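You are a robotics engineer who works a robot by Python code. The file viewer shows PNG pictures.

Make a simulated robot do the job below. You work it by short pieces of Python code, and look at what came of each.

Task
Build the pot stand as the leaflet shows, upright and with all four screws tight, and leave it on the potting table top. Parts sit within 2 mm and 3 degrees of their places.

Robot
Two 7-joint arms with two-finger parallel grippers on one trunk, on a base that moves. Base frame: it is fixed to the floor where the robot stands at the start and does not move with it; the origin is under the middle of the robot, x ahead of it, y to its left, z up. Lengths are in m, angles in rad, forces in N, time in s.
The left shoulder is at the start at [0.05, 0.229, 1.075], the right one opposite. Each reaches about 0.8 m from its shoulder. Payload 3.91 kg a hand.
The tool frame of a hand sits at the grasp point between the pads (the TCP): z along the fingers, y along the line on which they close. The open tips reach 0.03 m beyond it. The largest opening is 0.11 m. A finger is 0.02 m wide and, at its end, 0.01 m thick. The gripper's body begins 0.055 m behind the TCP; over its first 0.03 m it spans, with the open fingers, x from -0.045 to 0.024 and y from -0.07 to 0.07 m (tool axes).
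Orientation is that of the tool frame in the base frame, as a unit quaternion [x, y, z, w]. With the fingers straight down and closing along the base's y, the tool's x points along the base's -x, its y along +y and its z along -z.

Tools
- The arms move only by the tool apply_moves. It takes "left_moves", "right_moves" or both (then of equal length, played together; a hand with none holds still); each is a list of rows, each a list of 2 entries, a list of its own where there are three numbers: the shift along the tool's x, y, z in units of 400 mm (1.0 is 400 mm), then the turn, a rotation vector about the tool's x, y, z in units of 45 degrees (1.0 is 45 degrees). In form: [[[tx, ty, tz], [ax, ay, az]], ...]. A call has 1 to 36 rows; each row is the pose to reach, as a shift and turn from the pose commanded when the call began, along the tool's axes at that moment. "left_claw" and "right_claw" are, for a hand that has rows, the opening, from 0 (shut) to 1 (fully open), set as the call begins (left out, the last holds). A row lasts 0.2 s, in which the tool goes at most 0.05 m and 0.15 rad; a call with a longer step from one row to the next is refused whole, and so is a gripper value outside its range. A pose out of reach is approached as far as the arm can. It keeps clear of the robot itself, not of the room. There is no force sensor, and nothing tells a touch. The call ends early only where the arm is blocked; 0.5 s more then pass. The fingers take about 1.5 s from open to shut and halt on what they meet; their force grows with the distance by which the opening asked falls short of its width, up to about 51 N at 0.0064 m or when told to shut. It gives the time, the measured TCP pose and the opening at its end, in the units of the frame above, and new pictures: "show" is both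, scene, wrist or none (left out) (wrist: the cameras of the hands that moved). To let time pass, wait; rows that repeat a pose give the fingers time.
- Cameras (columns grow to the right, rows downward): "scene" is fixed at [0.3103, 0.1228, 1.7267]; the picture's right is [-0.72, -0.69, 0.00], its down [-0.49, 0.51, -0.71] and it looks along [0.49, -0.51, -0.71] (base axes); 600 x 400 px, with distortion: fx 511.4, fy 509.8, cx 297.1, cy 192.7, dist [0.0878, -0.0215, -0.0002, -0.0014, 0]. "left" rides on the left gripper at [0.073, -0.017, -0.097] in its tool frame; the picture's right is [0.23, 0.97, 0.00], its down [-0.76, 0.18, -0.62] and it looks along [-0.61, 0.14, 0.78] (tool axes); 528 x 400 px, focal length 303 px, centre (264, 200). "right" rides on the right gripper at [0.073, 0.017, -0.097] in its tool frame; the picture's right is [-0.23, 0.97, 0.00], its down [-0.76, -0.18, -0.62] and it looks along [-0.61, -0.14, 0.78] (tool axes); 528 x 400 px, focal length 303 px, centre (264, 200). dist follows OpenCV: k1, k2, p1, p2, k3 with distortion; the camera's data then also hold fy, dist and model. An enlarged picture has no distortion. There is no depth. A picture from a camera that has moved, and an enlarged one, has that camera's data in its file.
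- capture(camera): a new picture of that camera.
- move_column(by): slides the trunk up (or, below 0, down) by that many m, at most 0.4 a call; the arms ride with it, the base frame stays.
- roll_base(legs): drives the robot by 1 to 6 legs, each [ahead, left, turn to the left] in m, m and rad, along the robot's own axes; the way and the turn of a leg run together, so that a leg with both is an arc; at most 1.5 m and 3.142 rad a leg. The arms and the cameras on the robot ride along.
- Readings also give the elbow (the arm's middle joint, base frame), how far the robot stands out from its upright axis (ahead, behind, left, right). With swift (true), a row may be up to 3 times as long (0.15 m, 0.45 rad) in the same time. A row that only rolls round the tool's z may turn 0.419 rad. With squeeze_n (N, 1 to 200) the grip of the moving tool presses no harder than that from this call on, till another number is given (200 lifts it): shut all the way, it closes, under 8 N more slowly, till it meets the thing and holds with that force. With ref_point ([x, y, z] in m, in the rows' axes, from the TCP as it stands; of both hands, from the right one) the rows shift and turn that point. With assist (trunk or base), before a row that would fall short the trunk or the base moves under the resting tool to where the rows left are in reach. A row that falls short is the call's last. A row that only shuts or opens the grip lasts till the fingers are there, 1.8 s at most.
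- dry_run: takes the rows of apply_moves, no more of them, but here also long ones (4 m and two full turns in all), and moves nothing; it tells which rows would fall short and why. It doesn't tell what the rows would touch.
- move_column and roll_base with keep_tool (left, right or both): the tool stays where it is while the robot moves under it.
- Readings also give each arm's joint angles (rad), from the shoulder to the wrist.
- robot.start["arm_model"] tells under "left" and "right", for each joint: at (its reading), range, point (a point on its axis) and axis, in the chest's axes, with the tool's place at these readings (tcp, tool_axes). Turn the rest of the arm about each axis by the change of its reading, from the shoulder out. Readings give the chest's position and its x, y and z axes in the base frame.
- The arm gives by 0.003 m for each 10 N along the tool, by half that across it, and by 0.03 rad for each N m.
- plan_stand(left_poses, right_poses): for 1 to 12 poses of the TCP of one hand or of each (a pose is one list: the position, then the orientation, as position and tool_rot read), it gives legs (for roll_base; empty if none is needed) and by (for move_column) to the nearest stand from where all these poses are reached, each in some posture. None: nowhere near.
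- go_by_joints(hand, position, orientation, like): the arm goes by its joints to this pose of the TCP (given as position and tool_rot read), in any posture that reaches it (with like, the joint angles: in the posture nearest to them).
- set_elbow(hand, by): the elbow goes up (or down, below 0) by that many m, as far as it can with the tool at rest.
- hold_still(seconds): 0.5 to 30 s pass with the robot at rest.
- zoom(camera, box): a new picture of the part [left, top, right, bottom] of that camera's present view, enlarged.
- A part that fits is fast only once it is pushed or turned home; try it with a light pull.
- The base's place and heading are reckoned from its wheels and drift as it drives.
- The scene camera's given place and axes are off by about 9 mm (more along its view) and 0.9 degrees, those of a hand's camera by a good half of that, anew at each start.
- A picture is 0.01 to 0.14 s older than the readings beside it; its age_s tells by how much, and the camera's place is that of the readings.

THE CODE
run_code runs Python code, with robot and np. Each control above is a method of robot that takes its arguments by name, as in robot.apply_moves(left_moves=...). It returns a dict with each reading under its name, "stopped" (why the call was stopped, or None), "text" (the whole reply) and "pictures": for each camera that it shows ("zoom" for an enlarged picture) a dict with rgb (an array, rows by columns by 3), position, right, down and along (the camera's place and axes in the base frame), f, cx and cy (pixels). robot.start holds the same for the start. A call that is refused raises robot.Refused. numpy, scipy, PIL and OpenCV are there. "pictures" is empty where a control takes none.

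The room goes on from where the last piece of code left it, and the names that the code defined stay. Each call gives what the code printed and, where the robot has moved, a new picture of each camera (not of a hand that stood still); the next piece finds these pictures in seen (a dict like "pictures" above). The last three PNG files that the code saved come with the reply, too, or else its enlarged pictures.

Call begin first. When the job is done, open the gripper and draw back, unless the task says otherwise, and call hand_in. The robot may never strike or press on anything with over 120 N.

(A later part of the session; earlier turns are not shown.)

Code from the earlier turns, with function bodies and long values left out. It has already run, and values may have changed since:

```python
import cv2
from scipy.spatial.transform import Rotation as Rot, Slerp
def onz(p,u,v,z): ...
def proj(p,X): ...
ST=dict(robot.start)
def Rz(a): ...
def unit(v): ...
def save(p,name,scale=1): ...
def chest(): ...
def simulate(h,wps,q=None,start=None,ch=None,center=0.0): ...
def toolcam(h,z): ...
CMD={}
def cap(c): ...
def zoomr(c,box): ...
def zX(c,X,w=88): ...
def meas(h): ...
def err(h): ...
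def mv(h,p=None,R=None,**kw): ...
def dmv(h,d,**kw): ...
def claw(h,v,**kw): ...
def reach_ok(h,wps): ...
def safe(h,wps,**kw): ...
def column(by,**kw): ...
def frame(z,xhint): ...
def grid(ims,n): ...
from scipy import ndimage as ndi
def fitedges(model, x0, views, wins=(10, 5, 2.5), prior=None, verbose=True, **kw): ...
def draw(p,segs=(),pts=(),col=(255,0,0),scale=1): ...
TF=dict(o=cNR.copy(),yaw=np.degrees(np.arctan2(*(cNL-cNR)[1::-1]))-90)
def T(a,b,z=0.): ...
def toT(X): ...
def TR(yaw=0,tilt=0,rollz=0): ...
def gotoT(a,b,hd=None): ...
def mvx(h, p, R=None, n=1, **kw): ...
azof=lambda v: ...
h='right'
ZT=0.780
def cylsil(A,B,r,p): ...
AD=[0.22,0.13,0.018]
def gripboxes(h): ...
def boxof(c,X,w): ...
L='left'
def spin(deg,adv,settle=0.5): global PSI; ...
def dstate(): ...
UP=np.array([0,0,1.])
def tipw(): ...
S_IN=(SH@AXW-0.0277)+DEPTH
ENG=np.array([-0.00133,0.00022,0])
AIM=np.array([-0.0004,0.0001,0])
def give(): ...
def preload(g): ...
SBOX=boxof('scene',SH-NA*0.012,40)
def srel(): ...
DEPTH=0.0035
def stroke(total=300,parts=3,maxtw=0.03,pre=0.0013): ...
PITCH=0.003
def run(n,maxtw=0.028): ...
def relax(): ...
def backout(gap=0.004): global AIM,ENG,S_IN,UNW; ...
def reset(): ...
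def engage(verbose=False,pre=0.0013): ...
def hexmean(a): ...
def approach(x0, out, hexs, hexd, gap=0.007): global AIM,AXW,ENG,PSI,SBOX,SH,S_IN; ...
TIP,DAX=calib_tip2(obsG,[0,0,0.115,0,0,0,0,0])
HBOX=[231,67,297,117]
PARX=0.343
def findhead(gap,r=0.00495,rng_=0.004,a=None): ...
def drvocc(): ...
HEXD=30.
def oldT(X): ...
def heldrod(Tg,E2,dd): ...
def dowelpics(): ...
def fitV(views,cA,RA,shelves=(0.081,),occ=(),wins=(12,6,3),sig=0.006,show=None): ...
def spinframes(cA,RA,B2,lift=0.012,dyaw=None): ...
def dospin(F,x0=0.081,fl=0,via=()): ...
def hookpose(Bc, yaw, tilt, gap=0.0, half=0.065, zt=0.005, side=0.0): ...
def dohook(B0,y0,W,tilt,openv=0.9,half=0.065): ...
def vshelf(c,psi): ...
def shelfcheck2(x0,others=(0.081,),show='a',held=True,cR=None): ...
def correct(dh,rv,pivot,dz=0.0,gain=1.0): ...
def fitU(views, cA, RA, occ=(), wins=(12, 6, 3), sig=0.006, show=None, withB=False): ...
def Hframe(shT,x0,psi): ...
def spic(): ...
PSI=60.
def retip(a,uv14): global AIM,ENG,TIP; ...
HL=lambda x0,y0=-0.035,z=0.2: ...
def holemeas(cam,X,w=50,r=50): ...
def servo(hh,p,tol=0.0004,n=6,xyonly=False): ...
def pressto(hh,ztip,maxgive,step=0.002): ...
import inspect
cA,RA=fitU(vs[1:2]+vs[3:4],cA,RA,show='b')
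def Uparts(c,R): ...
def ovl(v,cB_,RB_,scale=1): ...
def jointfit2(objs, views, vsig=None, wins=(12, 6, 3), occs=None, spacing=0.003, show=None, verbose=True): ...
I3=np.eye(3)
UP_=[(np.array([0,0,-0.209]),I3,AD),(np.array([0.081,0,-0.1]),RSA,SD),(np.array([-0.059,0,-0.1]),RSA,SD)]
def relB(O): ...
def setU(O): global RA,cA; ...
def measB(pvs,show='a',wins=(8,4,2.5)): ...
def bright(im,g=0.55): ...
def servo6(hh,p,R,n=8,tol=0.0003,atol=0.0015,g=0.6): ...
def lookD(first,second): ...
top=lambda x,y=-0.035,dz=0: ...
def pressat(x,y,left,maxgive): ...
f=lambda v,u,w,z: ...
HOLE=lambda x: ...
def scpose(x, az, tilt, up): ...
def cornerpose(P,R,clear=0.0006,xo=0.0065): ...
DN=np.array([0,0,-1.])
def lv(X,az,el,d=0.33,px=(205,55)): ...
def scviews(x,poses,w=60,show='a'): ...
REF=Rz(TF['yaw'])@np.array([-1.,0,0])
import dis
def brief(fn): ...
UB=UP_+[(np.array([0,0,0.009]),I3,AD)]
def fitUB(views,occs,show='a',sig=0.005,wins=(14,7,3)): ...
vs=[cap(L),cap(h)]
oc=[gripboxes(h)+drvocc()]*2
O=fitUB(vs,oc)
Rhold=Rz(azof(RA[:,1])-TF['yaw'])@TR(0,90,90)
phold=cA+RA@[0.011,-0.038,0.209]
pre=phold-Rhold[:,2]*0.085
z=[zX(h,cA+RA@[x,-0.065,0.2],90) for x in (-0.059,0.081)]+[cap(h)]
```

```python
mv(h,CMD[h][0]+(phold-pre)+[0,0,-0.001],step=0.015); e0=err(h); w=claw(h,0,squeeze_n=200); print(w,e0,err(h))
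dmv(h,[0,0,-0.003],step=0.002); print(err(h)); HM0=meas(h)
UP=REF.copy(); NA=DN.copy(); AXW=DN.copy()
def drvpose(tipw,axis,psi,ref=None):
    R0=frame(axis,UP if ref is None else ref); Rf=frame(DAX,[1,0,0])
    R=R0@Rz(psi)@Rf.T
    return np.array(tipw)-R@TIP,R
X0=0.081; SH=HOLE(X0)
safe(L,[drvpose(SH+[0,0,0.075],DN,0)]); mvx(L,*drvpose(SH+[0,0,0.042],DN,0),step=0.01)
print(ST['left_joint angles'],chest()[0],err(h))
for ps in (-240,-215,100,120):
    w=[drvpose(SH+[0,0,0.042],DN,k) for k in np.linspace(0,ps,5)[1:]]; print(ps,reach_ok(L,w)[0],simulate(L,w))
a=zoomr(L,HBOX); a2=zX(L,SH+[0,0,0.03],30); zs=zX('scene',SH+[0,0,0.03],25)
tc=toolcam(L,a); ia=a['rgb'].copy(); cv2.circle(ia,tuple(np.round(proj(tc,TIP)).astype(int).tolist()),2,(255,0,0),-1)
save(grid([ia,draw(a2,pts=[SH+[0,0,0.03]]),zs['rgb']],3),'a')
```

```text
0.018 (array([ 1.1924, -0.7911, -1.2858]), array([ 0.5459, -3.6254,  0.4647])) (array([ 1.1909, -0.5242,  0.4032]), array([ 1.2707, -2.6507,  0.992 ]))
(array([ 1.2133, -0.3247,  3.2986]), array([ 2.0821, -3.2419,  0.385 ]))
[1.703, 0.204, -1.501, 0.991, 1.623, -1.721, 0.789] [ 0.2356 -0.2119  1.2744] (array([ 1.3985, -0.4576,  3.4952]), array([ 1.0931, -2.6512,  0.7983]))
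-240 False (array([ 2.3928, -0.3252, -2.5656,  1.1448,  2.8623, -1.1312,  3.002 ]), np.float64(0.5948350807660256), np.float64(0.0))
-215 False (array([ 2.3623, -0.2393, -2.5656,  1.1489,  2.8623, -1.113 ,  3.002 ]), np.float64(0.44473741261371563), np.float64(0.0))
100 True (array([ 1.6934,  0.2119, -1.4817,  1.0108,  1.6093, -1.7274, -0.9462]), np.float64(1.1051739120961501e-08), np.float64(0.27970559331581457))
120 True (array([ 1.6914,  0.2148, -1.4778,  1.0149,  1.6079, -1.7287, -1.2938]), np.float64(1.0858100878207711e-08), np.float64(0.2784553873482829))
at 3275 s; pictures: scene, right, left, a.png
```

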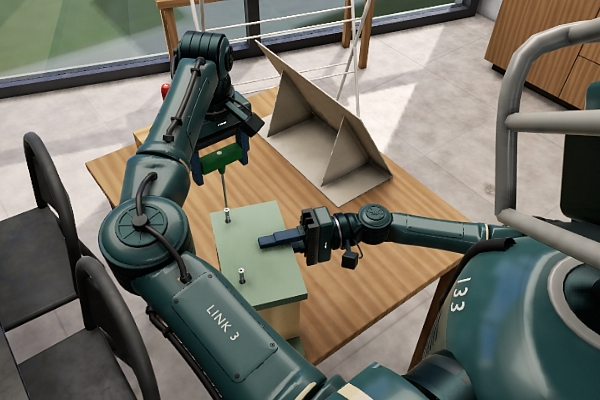

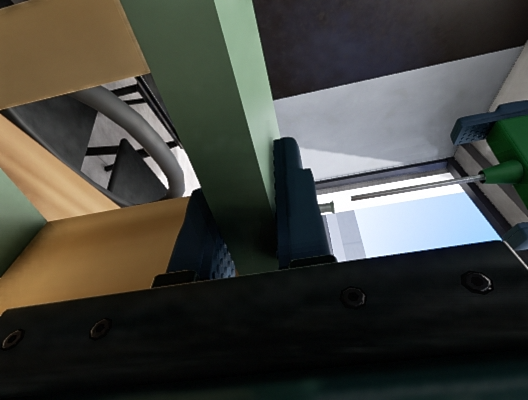

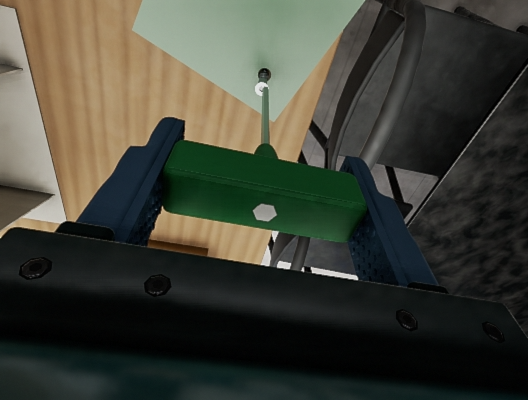

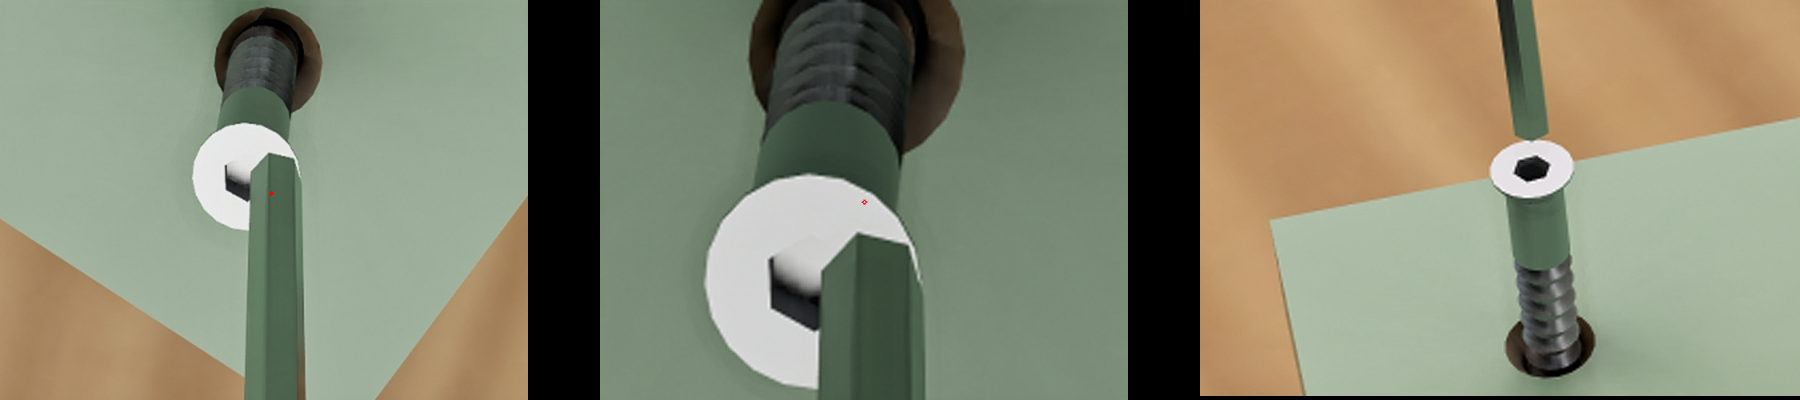

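```python
retip(a,np.array([276,176.5])*1.4)
def hexfrom(p,pts,zh):
    X=np.array([onz(p,u,v,zh) for u,v in pts]); c=X.mean(0); d=(X-c)@frame(NA,UP); return hexmean(d),np.linalg.norm(d,axis=1)
zh=SH[2]+0.03
print(hexfrom(zs,[(313,165),(329,156),(348,161),(349,174),(334,182),(315,177)],zh))
# shaft direction seen from two cameras
pm,Rm=meas(L); A_=pm+Rm@TIP; mid=A_-Rm@DAX*0.036
zv=[zX('scene',mid,90),zX(h,mid,150),zX(L,mid,100)]; N=[]; ims=[]
for z in zv:
    n=unit(np.cross(Rm@DAX,mid-z['position'])); d0=Rm@DAX
    x=fitedges(lambda x,k:cylsil(A_-d0*0.004+n*x[0],A_-d0*0.066+n*x[1],0.0022,z),[0,0],[z],wins=(18,8,4))
    print(np.round(x*1000,2),'n in tool',np.round(Rm.T@n,2),'tilt',round((x[0]-x[1])/0.062,4)); N.append((Rm.T@n,(x[0]-x[1])/0.062))
    ims.append(draw(z,cylsil(A_-d0*0.004+n*x[0],A_-d0*0.066+n*x[1],0.0022,z)))
save(grid(ims,3),'a'); print(np.linalg.lstsq(np.array([n[:2] for n,t in N]),np.array([t for n,t in N]),rcond=None)[0])
```

```text
tip moved [1.4811 0.1154 0.    ] [ 0.0032 -0.      0.1159]
(26.91873397881872, array([0.0024, 0.0023, 0.0023, 0.0024, 0.0022, 0.0023]))
fit n 24 med 0.02 inl 1.0
[0.54 1.19] n in tool [ 0.42 -0.91 -0.  ] tilt -0.0105
fit n 48 med 1.36 inl 0.5
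[-0.24  0.27] n in tool [-0.49 -0.87 -0.  ] tilt -0.0083
fit n 48 med 0.15 inl 1.0
[0.08 0.52] n in tool [-0.25 -0.97 -0.01] tilt -0.0071
[-0.0029  0.0097]
at 3275 s; pictures: a.png
```

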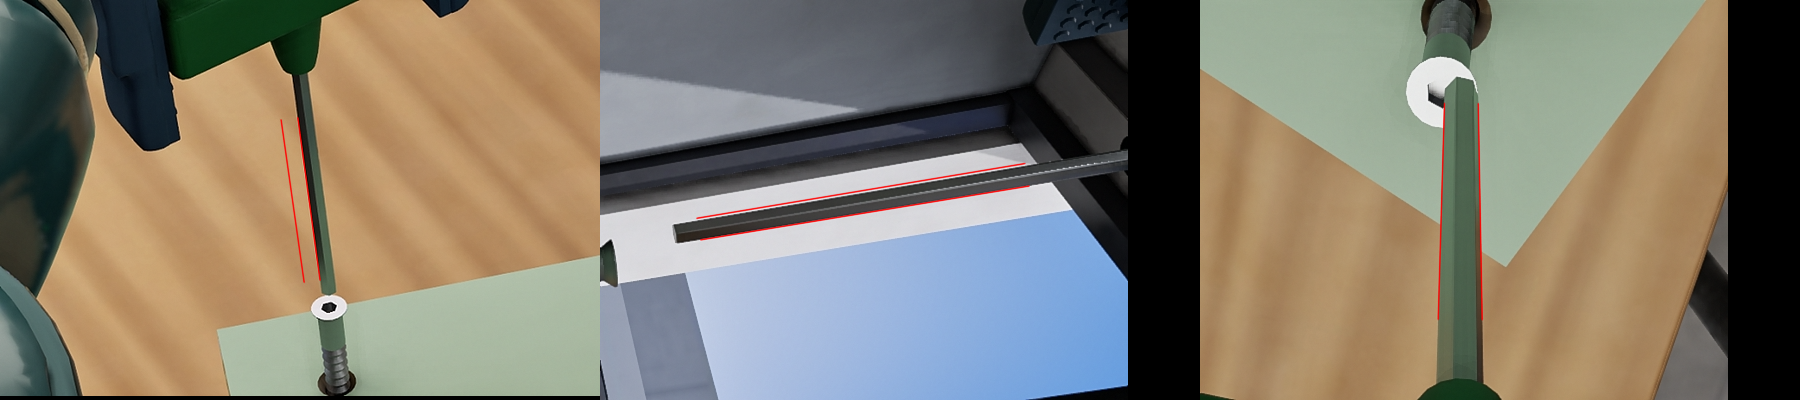

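```python
DAX=unit([0.003,0.002,1]); PSI0=-112.0
def curpsi(): 
    M=frame(NA,UP).T@CMD[L][1]; return float(np.degrees(np.arctan2(M[1,0],M[0,0])))
def approachV(x0,out,hexs,cur,gap=0.007):
    global SH,PSI,S_IN,AIM,ENG,SBOX
    SH=HOLE(x0); PSI=(hexs-HEXD-PSI0+5)%60+PSI0-5
    safe(L,[drvpose(SH-NA*(out+gap+0.006),NA,k) for k in np.linspace(cur,PSI,4)[1:]],step=0.015)
    mvx(L,*drvpose(SH-NA*(out+gap),NA,PSI))
    S_IN=srel()+(SH-NA*out-tipw())@AXW+DEPTH; AIM=np.zeros(3); ENG=np.array([-DEPTH*PARX,0.0002,0]); SBOX=boxof('scene',SH-NA*0.012,40)
approachV(X0,0.030,26.9,0.0); print(PSI,dstate())
d,sc,img=findhead(0.007); print(d*1000,sc)
pm,Rm=meas(L); A_=pm+Rm@TIP; mid=A_-Rm@DAX*0.036; ims=[img]
for z in [zX('scene',mid,90),zX(h,mid,150)]:
    n=unit(np.cross(Rm@DAX,mid-z['position'])); d0=Rm@DAX; print(np.round(Rm.T@n,2))
    ims.append(draw(z,cylsil(A_,A_-d0*0.07,0.0022,z)+[(SH,SH-NA*0.03)]))
save(grid(ims,3),'a')
```

```text
-63.099999999999994 {'psi': -63, 'tip': [0.1, 0.5, -36.3], 'give': 0.2, 'twist': 0.9, 'j7': 1.895, 'w': 0.075}
[ 0.2778 -4.1993  0.    ] 24.756246275820974
[ 1.   -0.03 -0.  ]
[ 0.56 -0.83 -0.  ]
at 3280 s; pictures: scene, left, a.png
```

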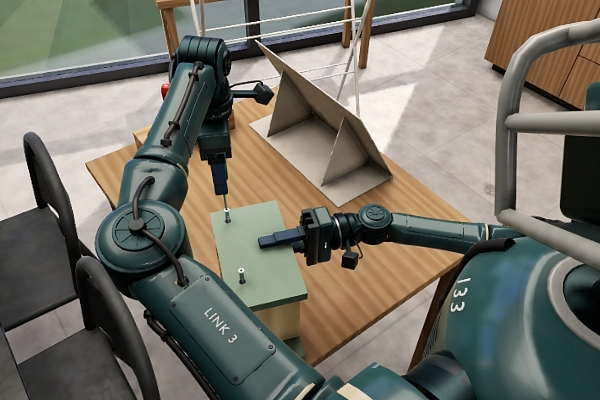

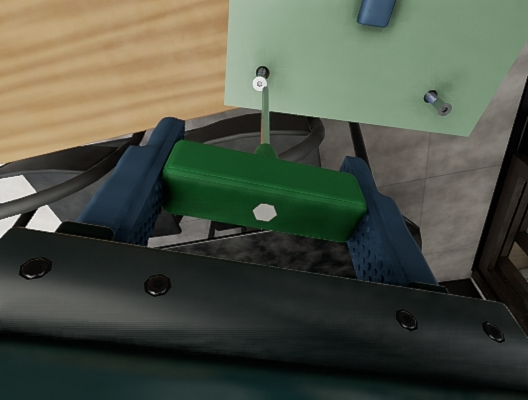

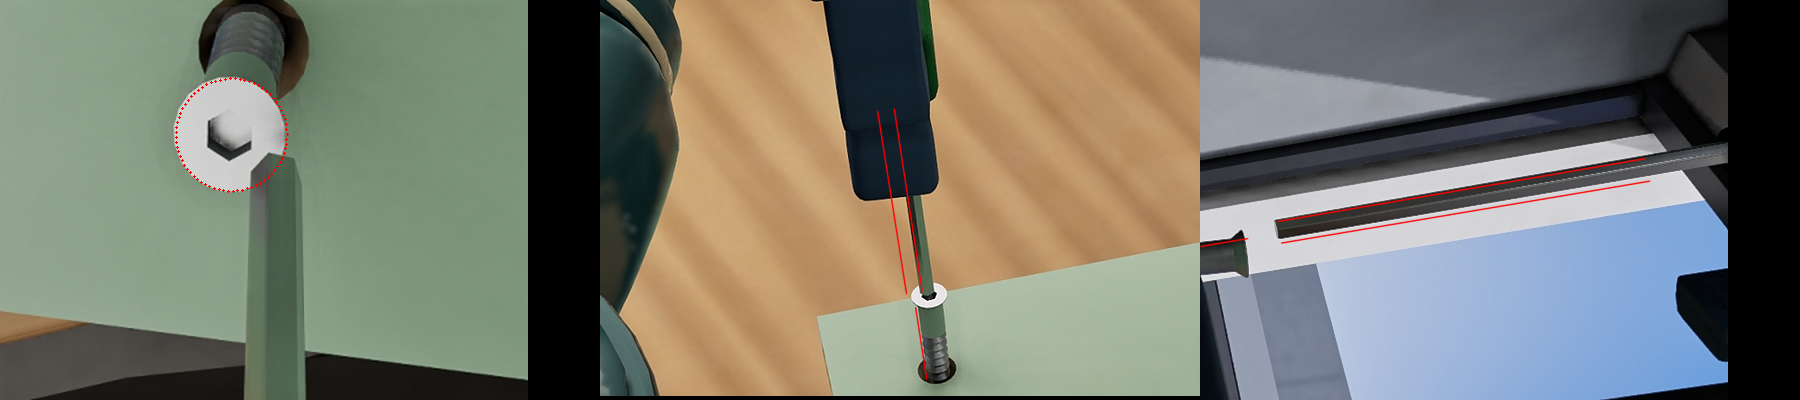

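```python
def findhex(gap,rng_=0.004,a=None):
    a=zoomr(L,HBOX) if a is None else a; d,sc,img=findhead(gap,rng_=rng_,a=a); tc=toolcam(L,a); C=TIP+DAX*gap+d; tu=proj(tc,TIP)
    im=cv2.GaussianBlur(a['rgb'].astype(np.float32),(0,0),0.8); best=[]
    s=lambda X:np.stack([ndi.map_coordinates(im[:,:,c],proj(tc,X).T[::-1],order=1,mode='nearest') for c in range(3)],-1)
    for ang in np.arange(0,60,1.):
      for ap in (0.00195,0.00205,0.00215):
        k=np.radians(ang+30+60*np.repeat(np.arange(6),9)); t=np.tile(np.linspace(-0.001,0.001,9),6); n=np.c_[np.cos(k),np.sin(k),0*k]; tg=np.c_[-np.sin(k),np.cos(k),0*k]
        X=C+n*ap+tg*t[:,None]; q=proj(tc,X); m=~((np.abs(q[:,0]-tu[0])<29)&(q[:,1]>tu[1]-27))
        g=np.minimum(np.linalg.norm(s(X+n*0.00013)-s(X-n*0.00013),axis=1),150); best.append((float((g*m).sum()/max(m.sum(),1)),ang,ap))
    sc2,ang,ap=max(best); k=np.radians(ang+60*np.arange(6))
    for u in proj(tc,C+np.c_[np.cos(k),np.sin(k),0*k]*ap/0.866): cv2.circle(img,tuple(np.round(u).astype(int).tolist()),2,(0,0,255),-1)
    return d,ang,sc2,img
d,ang,sc2,img=findhex(0.007,0.006); print(d*1000,ang,sc2)
dpsi=(ang-HEXD+30)%60-30; spin(dpsi,0); dmv(L,CMD[L][1]@d)
d,ang,sc2,img2=findhex(0.007); print(PSI,d*1000,ang,sc2)
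save(grid([img,img2,zX(h,SH-NA*0.033,50)['rgb'],zoomr('scene',SBOX)['rgb']],2),'a')
```

```text
[ 0.2409 -4.5258  0.    ] 48.0 91.60038700810185
-45.099999999999994 [0.2177 0.1069 0.    ] 34.0 69.09903269800647
at 3282 s; pictures: scene, left, a.png
```

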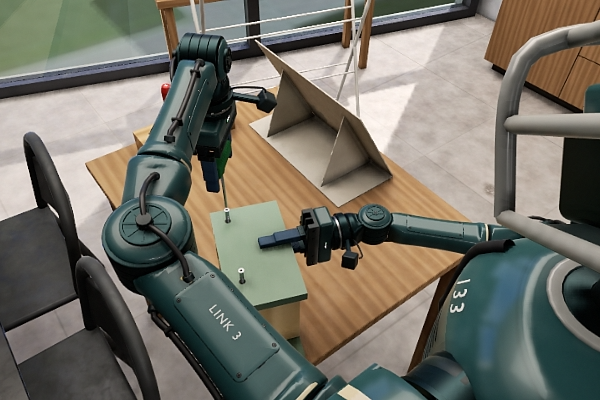

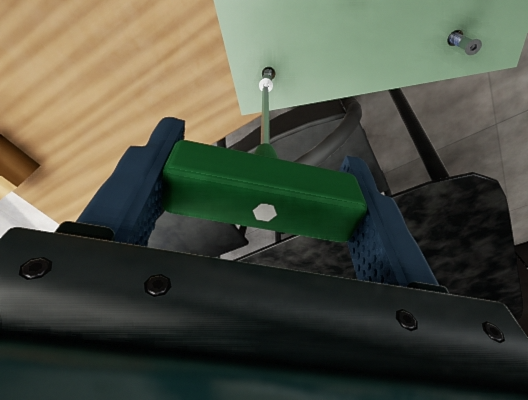

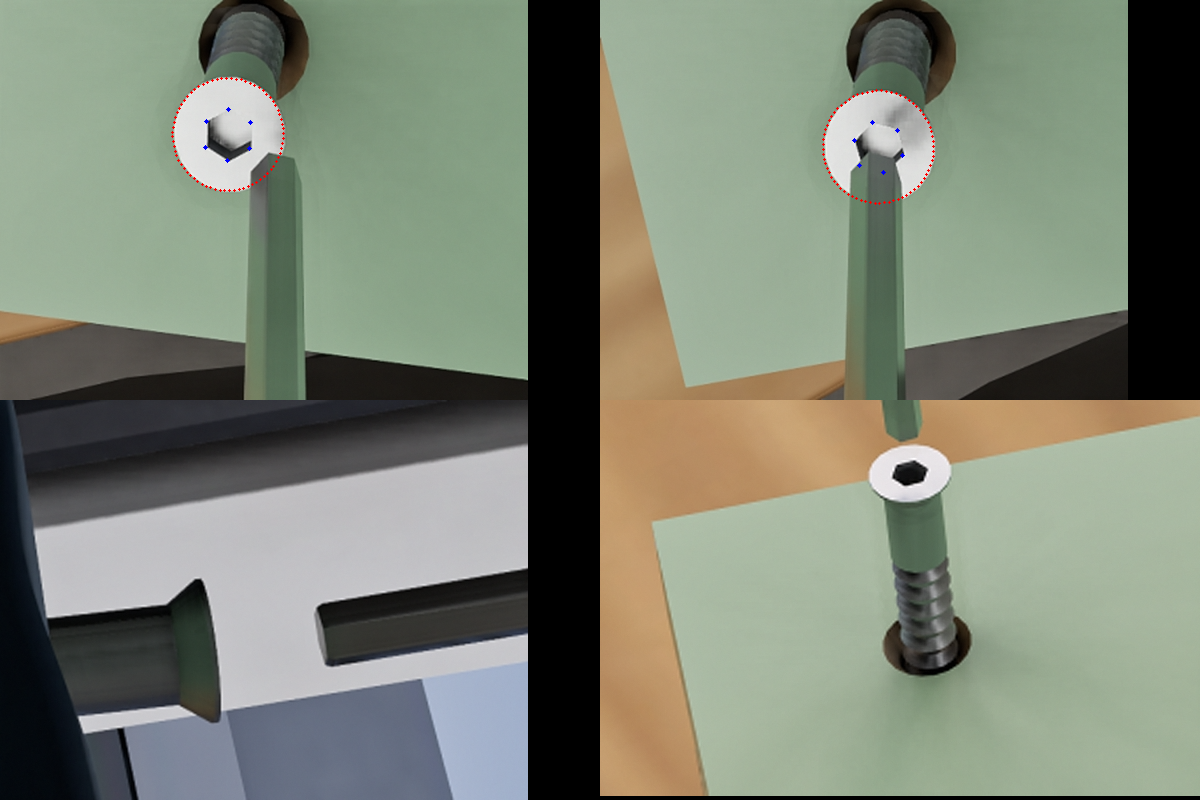

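```python
spin(2,0); S_IN=srel()+0.0078+DEPTH
print(engage(verbose=True)); print(dstate())
save(grid([findhead(0.0)[2],zX(h,SH-NA*0.031,50)['rgb'],zoomr('scene',SBOX)['rgb']],3),'a')
```

```text
FAILED [(7.8, [0.5, 0.3]), (6.3, [-0.2, 0.3]), (4.3, [-0.4, 0.1]), (3.3, [0.0, -0.7]), (1.6, [-1.2, 0.4]), (0.2, [-0.6, 0.1]), (-2.1, [-0.4, -0.0]), (-2.9, [-0.7, 0.1]), ('c', [-0.7, 0.1], 2.8, -2.6), ('c', [-0.7, 0.1], 1.7, -2.7), ('c', [-0.7, 0.1], 1.5, -2.5), ('c', [-0.7, 0.1], 1.0, -2.8), ('c', [-0.6, 0.1], 1.4, -2.7), ('c', [-0.6, 0.1], 1.5, -2.8), ('c', [-0.6, 0.1], 1.3, -2.7), ('c', [-0.6, 0.1], 1.3, -2.7), ('c', [-0.5, 0.1], 1.9, -2.1), ('c', [-0.5, 0.1], 1.0, -2.4)]
(False, -1)
{'psi': -43, 'tip': [-1.5, -4.4, -28.2], 'give': 1.3, 'twist': -3.6, 'j7': 1.508, 'w': 0.075}
at 3300 s; pictures: scene, left, a.png
```

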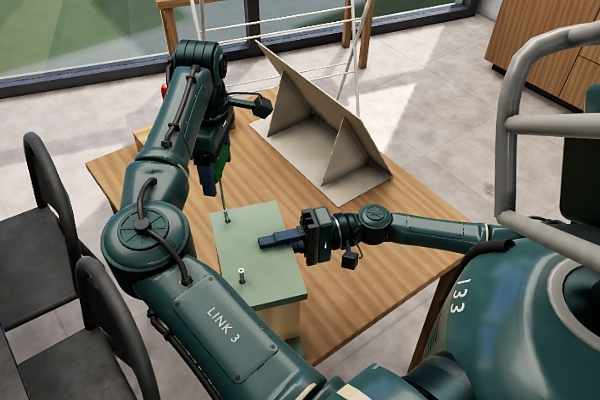

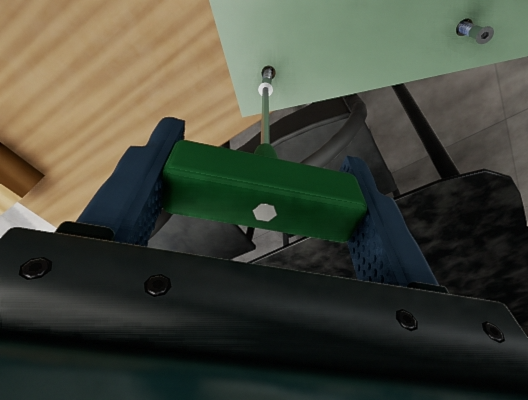

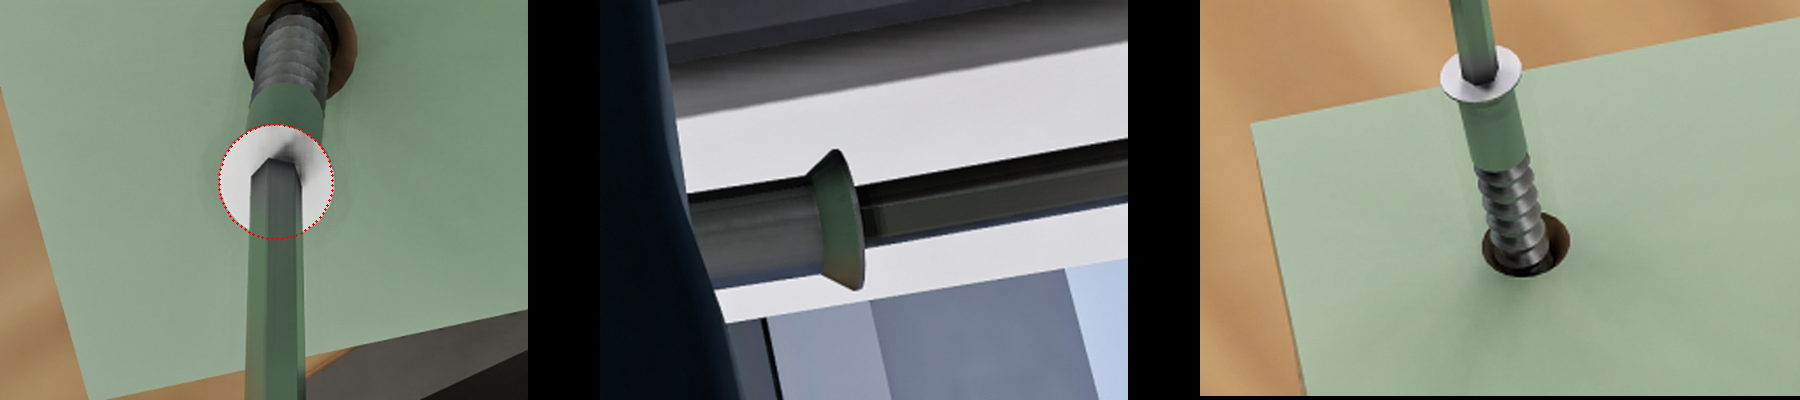

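```python
def findhole(dist,rng_=0.006):
    a=zoomr(L,[231,57,297,107]); tc=toolcam(L,a); im=cv2.GaussianBlur(a['rgb'].astype(np.float32),(0,0),1.0)
    th=np.radians(np.arange(0,360,5)); ring=np.c_[np.cos(th),np.sin(th),0*th]; C=TIP+DAX*dist; best=None
    c0=proj(tc,C); J=np.array([proj(tc,C+[1e-3,0,0])-c0,proj(tc,C+[0,1e-3,0])-c0]).T
    g=np.arange(-rng_*1000,rng_*1000+.01,0.1); D=np.array(np.meshgrid(g,g)).reshape(2,-1).T
    for r in (0.0053,0.0055):
        uv0=proj(tc,C+ring*r); nn=uv0-c0; nn/=np.linalg.norm(nn,axis=1)[:,None]; m=nn[:,1]<0.55
        q=uv0[None,m]+(D@J.T)[:,None,:]; s=lambda q: ndi.map_coordinates(im[:,:,1],[q[...,1],q[...,0]],order=1,mode='nearest')
        sc=np.clip(s(q+nn[m]*2)-s(q-nn[m]*2),-20,60).mean(1); i=np.argmax(sc)
        if best is None or sc[i]>best[0]: best=(sc[i],D[i],uv0,r)
    img=a['rgb'].copy()
    for u in best[2]+J@best[1]: cv2.circle(img,tuple(np.round(u).astype(int).tolist()),1,(255,0,0),-1)
    return np.r_[best[1]/1000,0],float(best[0]),img
print('relax',relax())
ims=[]
for k in range(4):
    d,sc,img=findhole(0.028); ims.append(img); print(np.round(d*1000,1),round(sc),dstate())
    if np.linalg.norm(d)<0.0006: break
    dmv(L,CMD[L][1]@d*0.8,step=0.002)
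save(grid(ims[:1]+[ims[-1],zX(h,SH-NA*0.031,50)['rgb'],zoomr('scene',SBOX)['rgb']],2),'a')
```

```text
relax [-1.8 -1.1  0. ]
[3.1 1.5 0. ] 58 {'psi': -43, 'tip': [-1.7, -4.7, -28.2], 'give': 1.3, 'twist': -3.4, 'j7': 1.513, 'w': 0.075}
[2.  0.3 0. ] 60 {'psi': -43, 'tip': [-2.2, -2.8, -27.9], 'give': 1.0, 'twist': -2.9, 'j7': 1.527, 'w': 0.075}
[-0.   0.2  0. ] 60 {'psi': -43, 'tip': [-0.3, -2.0, -27.2], 'give': 0.3, 'twist': -2.3, 'j7': 1.536, 'w': 0.075}
at 3304 s; pictures: scene, left, a.png
```

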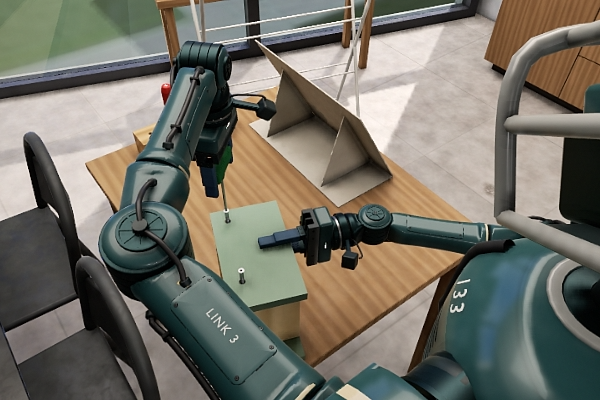

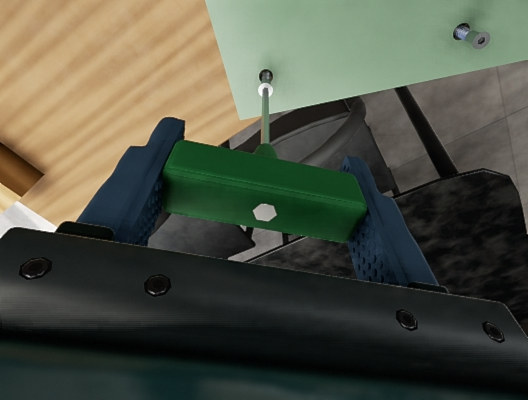

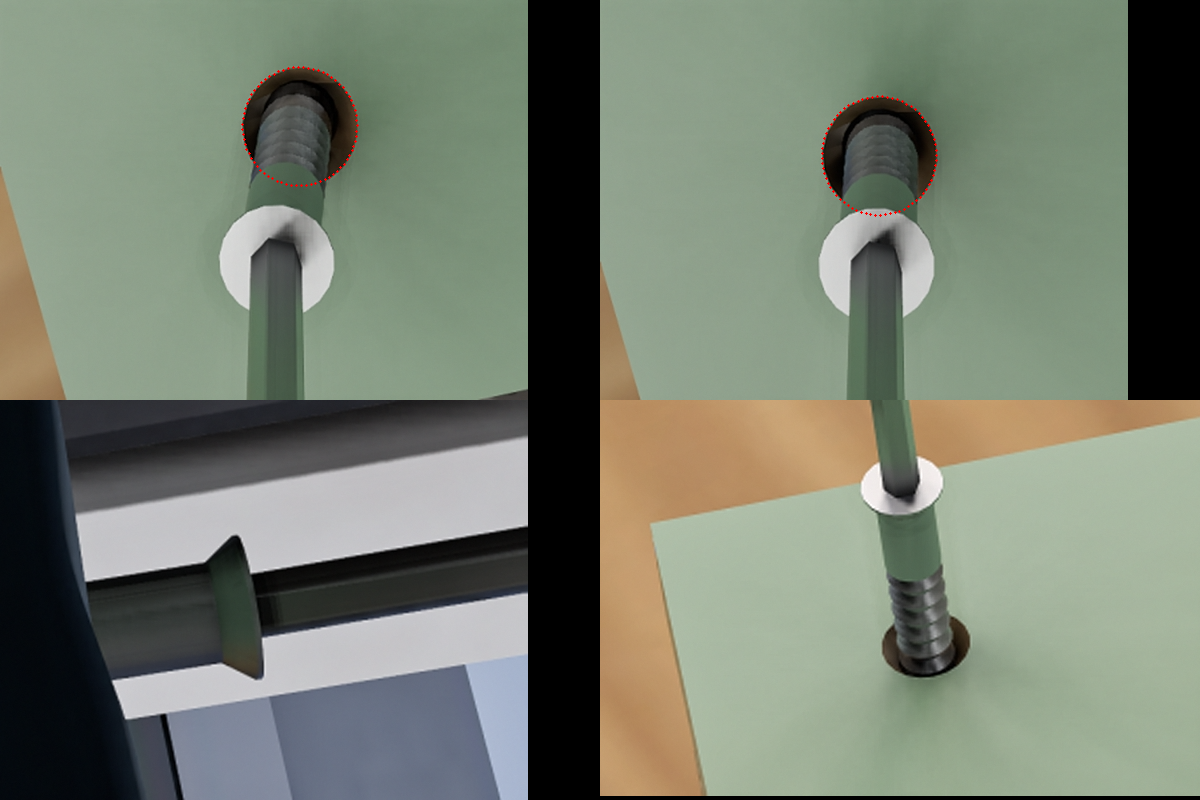

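```python
S0=srel(); OUT0=0.030
def outnow(): return OUT0-(srel()-S0)
def stroke1(parts,deg=60,pre=0.002,cen=True):
    for k in range(parts):
        preload(pre); spin(deg,PITCH*deg/360); d,sc,img=findhole(outnow()-0.002); s=dstate(); hd=findhead(0.0)[0]
        print(s,'out',round(outnow()*1000,1),'hole',np.round(d[:2]*1000,1),'head',np.round(hd[:2]*1000,2))
        if cen and np.linalg.norm(d)>0.0007: dmv(L,CMD[L][1]@d*0.6,step=0.002)
        if s['twist']>45: break
    return img
img=stroke1(4)
save(grid([img,zX(h,SH-NA*0.031,50)['rgb'],zoomr('scene',SBOX)['rgb']],3),'a'); print(err(h))
```

```text
{'psi': 17, 'tip': [-0.6, -1.1, -26.7], 'give': 2.0, 'twist': 4.4, 'j7': 0.494, 'w': 0.075} out 30.1 hole [-1.  -0.1] head [-0.76  0.17]
{'psi': 77, 'tip': [0.6, -1.1, -25.8], 'give': 2.0, 'twist': 3.9, 'j7': -0.552, 'w': 0.075} out 29.0 hole [-0.1  0.2] head [-0.86  0.1 ]
{'psi': 137, 'tip': [0.5, -1.9, -25.5], 'give': 2.1, 'twist': 5.1, 'j7': -1.587, 'w': 0.075} out 28.5 hole [-0.1  0.3] head [-0.85  0.17]
{'psi': 197, 'tip': [0.7, -0.4, -25.0], 'give': 2.1, 'twist': 5.0, 'j7': -2.625, 'w': 0.075} out 28.1 hole [ 0.1 -0.1] head [-0.87  0.19]
(array([1.3237, 0.7233, 3.93  ]), array([ 0.448 , -2.628 , -1.4998]))
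at 3319 s; pictures: scene, left, a.png
```

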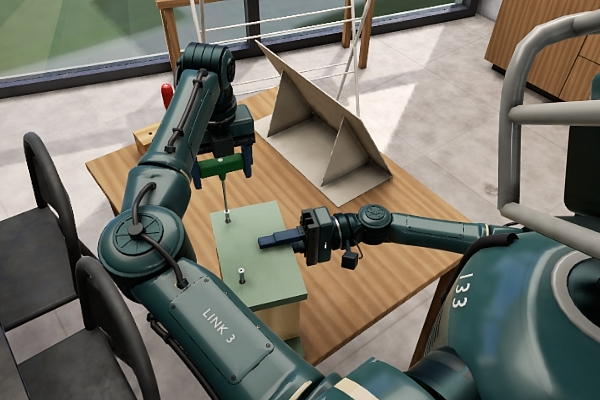

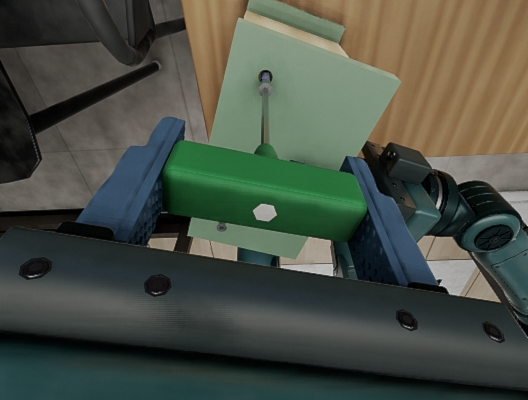

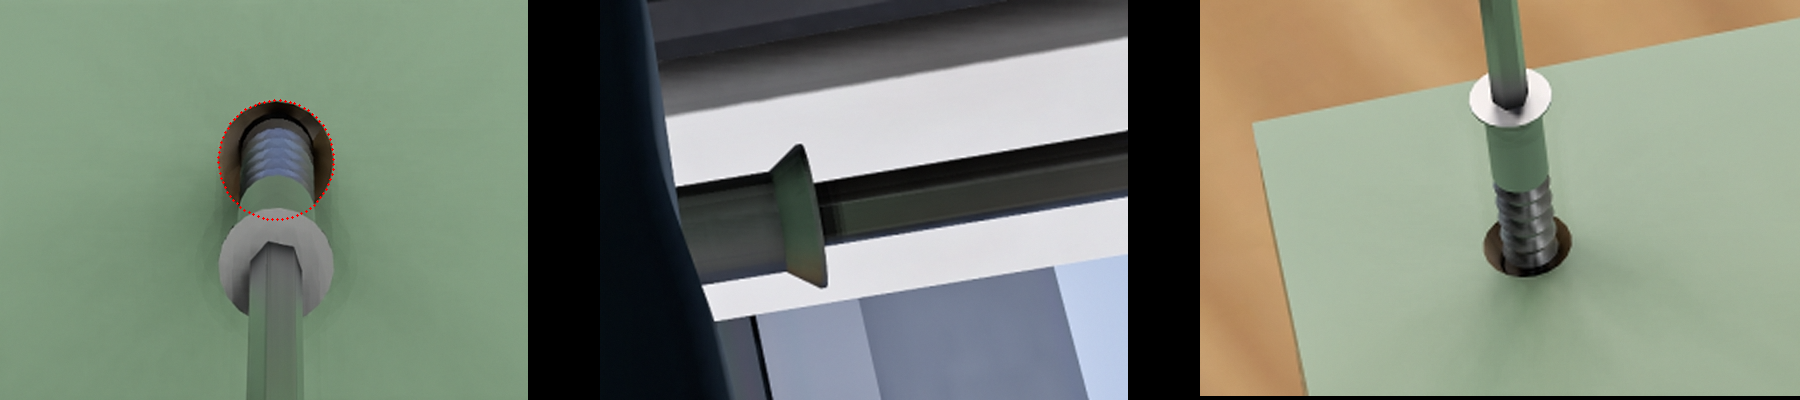

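```python
run(3,maxtw=0.035); print(round(outnow()*1000,1),PSI,err(h))
```

```text
stroke [(-32.5, 1.3, 3.4, 0.1), (-32.0, 1.3, -0.2, 0.1), (-31.9, 1.9, 2.5, 0.1)] j7 -2.585 w 0.075 sig [-0.83  0.11]
  FAILED [(7.8, [1.4, -0.4]), (5.6, [-0.2, 0.3]), (4.0, [0.2, -0.2]), (2.8, [-0.3, 0.3]), (2.0, [1.3, 0.1]), (0.3, [-0.6, -0.3]), ('c', [-0.2, -0.0], 1.8, -0.1), ('c', [-0.1, -0.1], 0.7, -0.8), ('c', [-0.1, -0.2], 1.3, -0.8), ('c', [-0.4, -0.1], 0.6, -1.5), ('c', [-0.3, -0.1], 1.6, -1.2), ('c', [-0.3, -0.1], 1.3, -1.2), ('c', [-0.1, -0.2], 1.6, -0.8), ('c', [0.0, -0.2], 1.9, -0.2), ('c', [0.2, -0.2], 1.2, -0.4), ('c', [1.8, 3.0], 2.0, 0.2), ('c', [1.2, 1.6], 1.2, 0.1), ('c', [0.6, 0.8], 1.8, 0.7)]
31.5 -107.88961130068895 (array([ 1.2179, -0.7726,  3.5911]), array([ 3.0773, -2.9343, -0.0951]))
at 3383 s; pictures: scene, left, a.png
```

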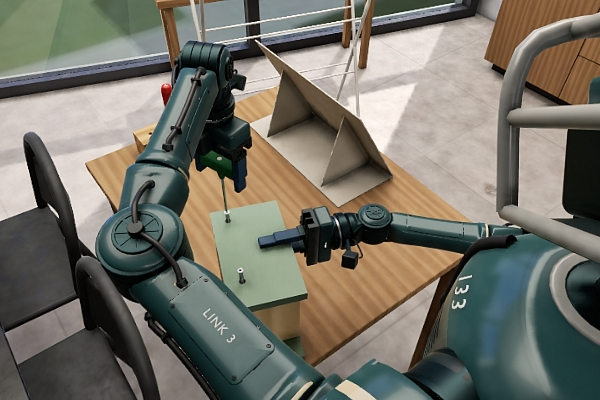

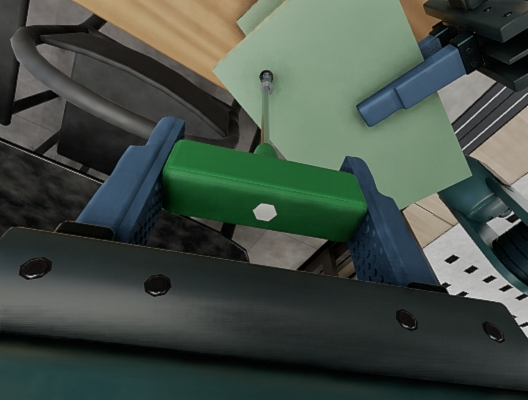

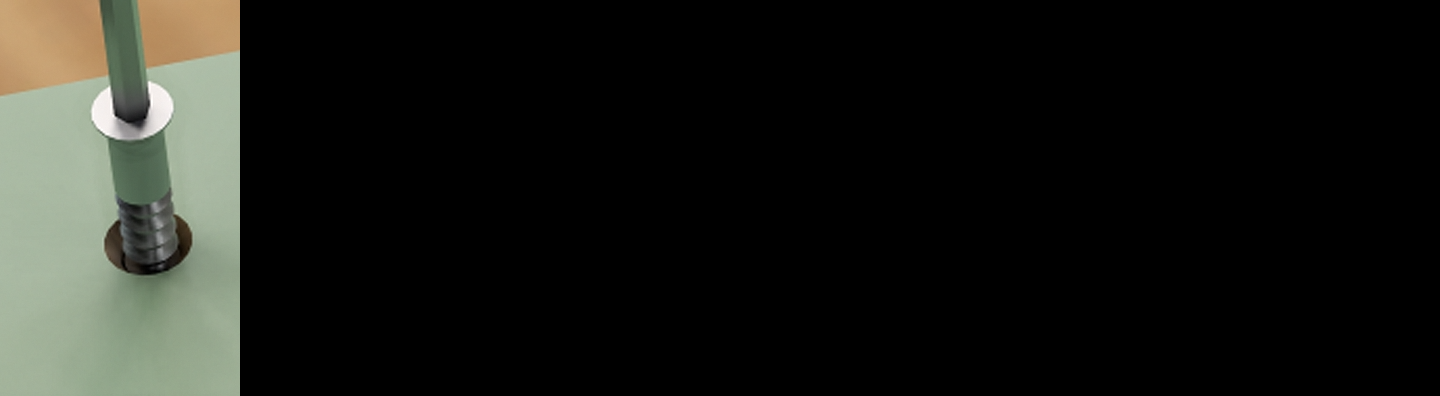

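```python
i0=findhead(0.0)[2]; r0=zX(h,SH-NA*0.028,50)['rgb']
relax(); dmv(L,-AXW*0.008,step=0.003); gap=S_IN-DEPTH-srel()
d,ang,sc2,img=findhex(gap,0.005); print(gap,d*1000,ang,sc2,PSI,dstate())
save(grid([i0,r0,img,zX(h,SH-NA*0.028,50)['rgb']],2),'a')
```

```text
0.008693636482579203 [1.0337 1.8093 0.    ] 28.0 78.33021438953489 -107.88961130068895 {'psi': -108, 'tip': [-0.7, -2.9, -35.6], 'give': 1.4, 'twist': -1.9, 'j7': 2.679, 'w': 0.075}
at 3385 s; pictures: scene, left, a.png
```

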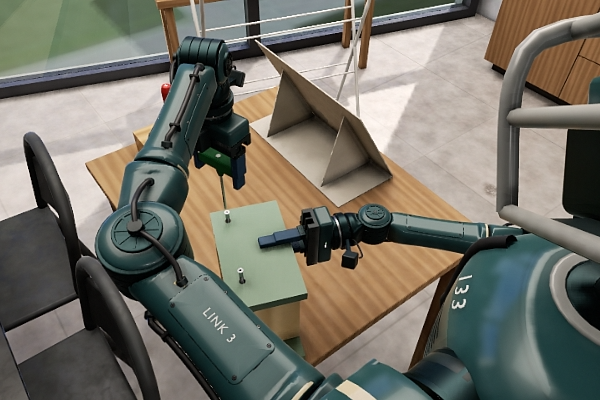

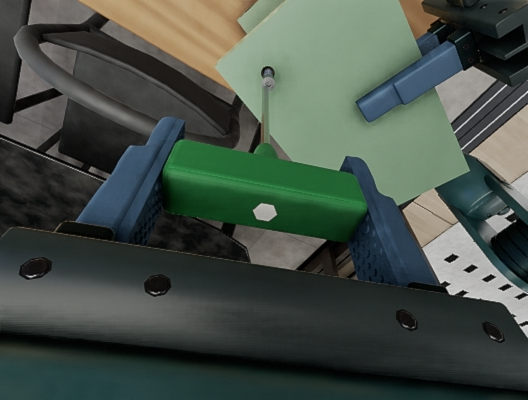

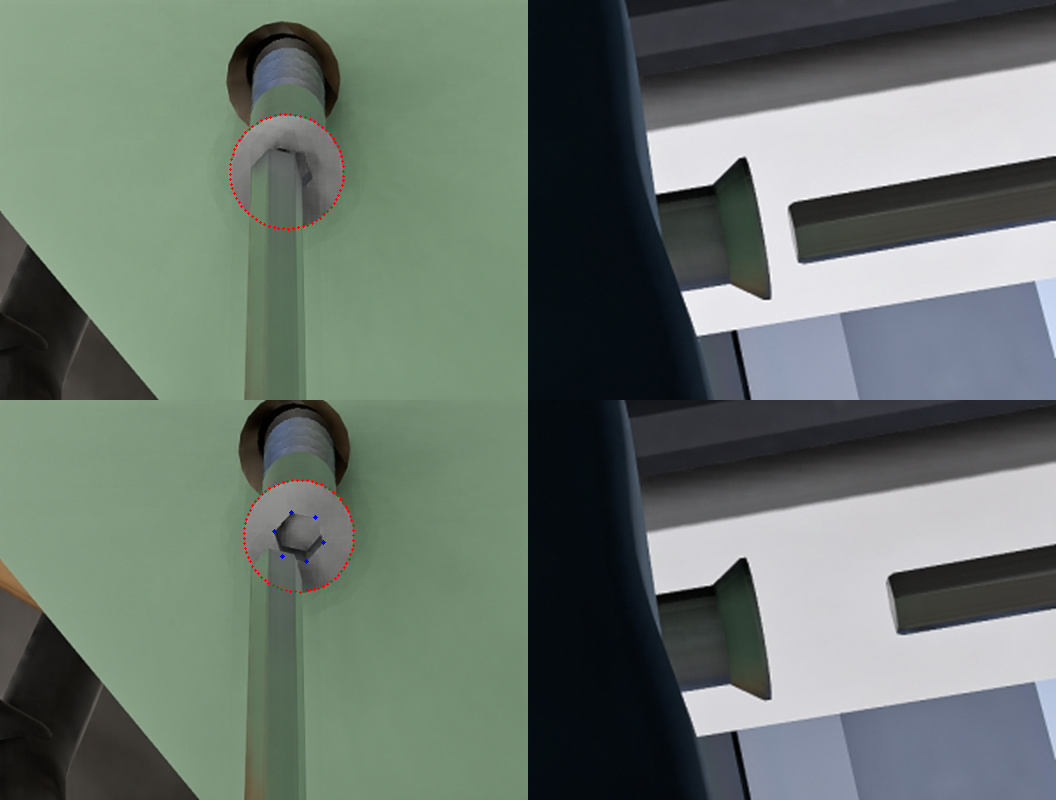

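```python
def engage(verbose=False,pre=0.003):
    log=[]
    for attempt in range(4):
        for i in range(16):
            gap=S_IN-DEPTH-srel(); g=give()
            if gap<-DEPTH+0.0004 or (g>0.0038 and gap<0.002): break
            d,sc,img=findhead(max(gap,0)); e=d-AIM; log.append((round(float(gap*1000),1),np.round(e[:2]*1000,1).tolist(),round(float(g*1000),1)))
            if gap<-0.0008: e=e*0
            dz=0.002 if gap>0.004 else (0.0012 if (np.linalg.norm(e)<0.0009 or gap>0.0025) else 0.0)
            dmv(L,CMD[L][1]@e*0.7+AXW*dz)
        d,sc,img=findhead(0.0); gap=S_IN-DEPTH-srel(); dd=d-ENG
        if (np.linalg.norm(dd)<0.00045 and gap<-DEPTH*0.5) or (abs(dd[1])<0.0006 and gap<-DEPTH*0.85):
            if verbose: print('  ',log,'depth',round(-gap*1000,1),np.round(dd*1000,2))
            return True,attempt
        log.append(('retry',round(float(gap*1000),1),np.round(dd[:2]*1000,2).tolist()))
        dmv(L,-AXW*(max(give(),0)+0.005-min(gap,0)),step=0.003)
        gap=S_IN-DEPTH-srel(); d,ang,sc2,img=findhex(max(gap,0)); dp=(ang-HEXD+30)%60-30; log.append(('hex',ang,round(sc2)))
        if abs(dp)>=3 and sc2>40: spin(dp,0)
    print('  FAILED',log); return False,-1
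def run(n,maxtw=0.035,total=300):
    global TURN
    ims=[]
    for k in range(n):
        reset(); ok,i=engage()
        if not ok: break
        ps=PSI; tot=total if PSI+total<206 else total-60
        ok,s=stroke(total=tot,maxtw=maxtw,pre=0.003); TURN+=PSI-ps-UNW; ims.append(zoomr('scene',SBOX)); print('   tries',i+1,'out by turns',round(30-TURN/120,1),'by arm',round(outnow()*1000,1))
        if not ok or s['twist']>maxtw*1000: break
    if ims: save(grid([im['rgb'][:,180:420] for im in ims],6),'a')
TURN=535.0
ok,i=engage(verbose=True)
if ok:
    ps=PSI; print(stroke(maxtw=0.035,pre=0.003)); TURN+=PSI-ps-2.5; run(2)
```

```text
[(8.7, [0.6, 1.9], 1.4), (6.5, [0.0, 0.6], 1.1), (4.9, [0.0, 0.3], 1.7), (3.5, [-1.0, 0.5], 2.0), (1.4, [0.0, -0.5], 1.1), (0.4, [-1.1, 0.1], 1.3), (0.1, [-0.2, 0.5], 1.0), (-1.0, [-0.1, -0.0], 1.2), (-2.5, [-0.5, 0.0], 1.0)] depth 3.7 [ 0.21 -0.19  0.  ]
stroke [(-30.8, 3.0, 3.9, 0.1), (-29.9, 2.5, -0.0, 0.1), (-29.9, 3.9, 9.5, 0.1)] j7 -2.538 w 0.075 sig [-0.75  0.07]
(np.True_, {'psi': 192, 'tip': [1.3, -2.2, -21.0], 'give': 3.9, 'twist': 9.5, 'j7': -2.538, 'w': 0.075})
stroke [(-29.1, 2.7, 10.4, 0.1), (-27.6, 2.4, 8.3, 0.1), (-26.7, 3.0, 11.9, 0.0)] j7 -2.485 w 0.075 sig [-0.62  0.22]
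   tries 1 out by turns 20.6 by arm 21.4
stroke [(-25.7, 2.7, 10.0, 0.1), (-25.0, 3.3, 15.5, 0.1), (-24.0, 2.9, 11.6, 0.0)] j7 -2.44 w 0.075 sig [-0.63  0.16]
   tries 1 out by turns 18.1 by arm 18.6
at 3475 s; pictures: scene, left, a.png
```

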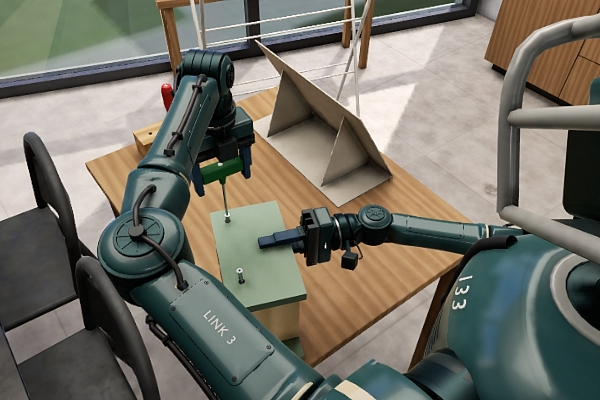

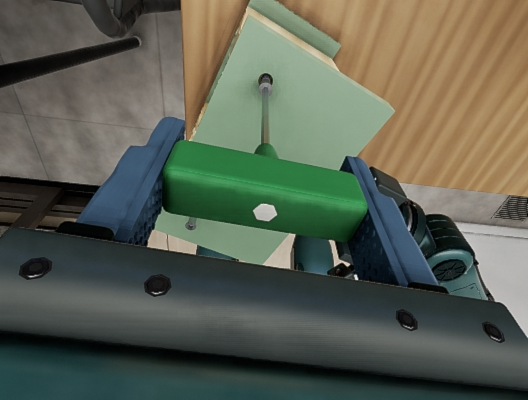

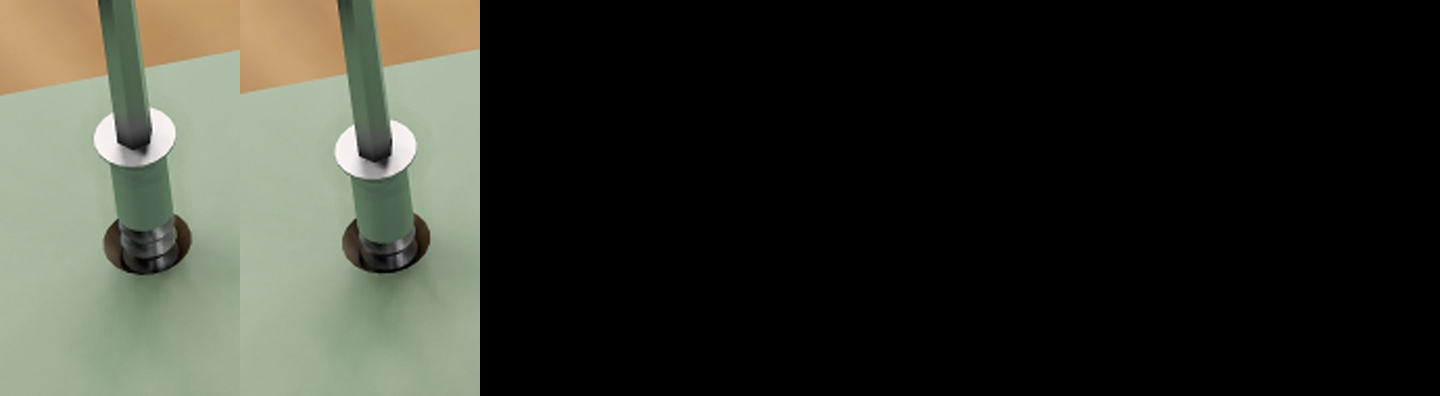

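```python
run(5); print(PSI,err(h),(meas(h)[0]-HM0[0])*1000)
```

```text
stroke [(-22.4, 2.4, 14.5, 0.2), (-21.4, 3.2, 9.2, 0.1), (-21.5, 3.6, 15.8, 0.1)] j7 -2.375 w 0.0751 sig [-0.72  0.21]
   tries 1 out by turns 15.6 by arm 16.2
stroke [(-20.2, 3.0, 17.0, 0.1), (-19.6, 3.4, 16.7, 0.0), (-18.5, 2.7, 11.3, 0.1)] j7 -2.332 w 0.0751 sig [-0.65  0.41]
   tries 1 out by turns 13.2 by arm 13.2
stroke [(-18.5, 2.9, 15.5, 0.3), (-17.9, 3.2, 19.5, 0.0), (-16.3, 2.2, 20.5, 0.1)] j7 -2.264 w 0.075 sig [-0.65  0.36]
   tries 1 out by turns 11.2 by arm 11.0
stroke [(-16.1, 2.9, 22.3, 0.1), (-16.1, 3.8, 23.0, 0.1), (-14.7, 2.2, 19.9, 0.1)] j7 -2.21 w 0.075 sig [-0.84  0.47]
   tries 1 out by turns 9.2 by arm 9.4
stroke [(-14.3, 3.2, 21.0, 0.1), (-13.7, 3.0, 18.4, 0.1), (-13.0, 2.9, 18.8, 0.1)] j7 -2.105 w 0.075 sig [-0.6   0.14]
   tries 3 out by turns 7.2 by arm 7.7
167.95216285824628 (array([1.3955, 0.6123, 3.7401]), array([  2.0126,  -4.299 , -13.7239])) [0.1822 0.937  0.4414]
at 3655 s; pictures: scene, left, a.png
```

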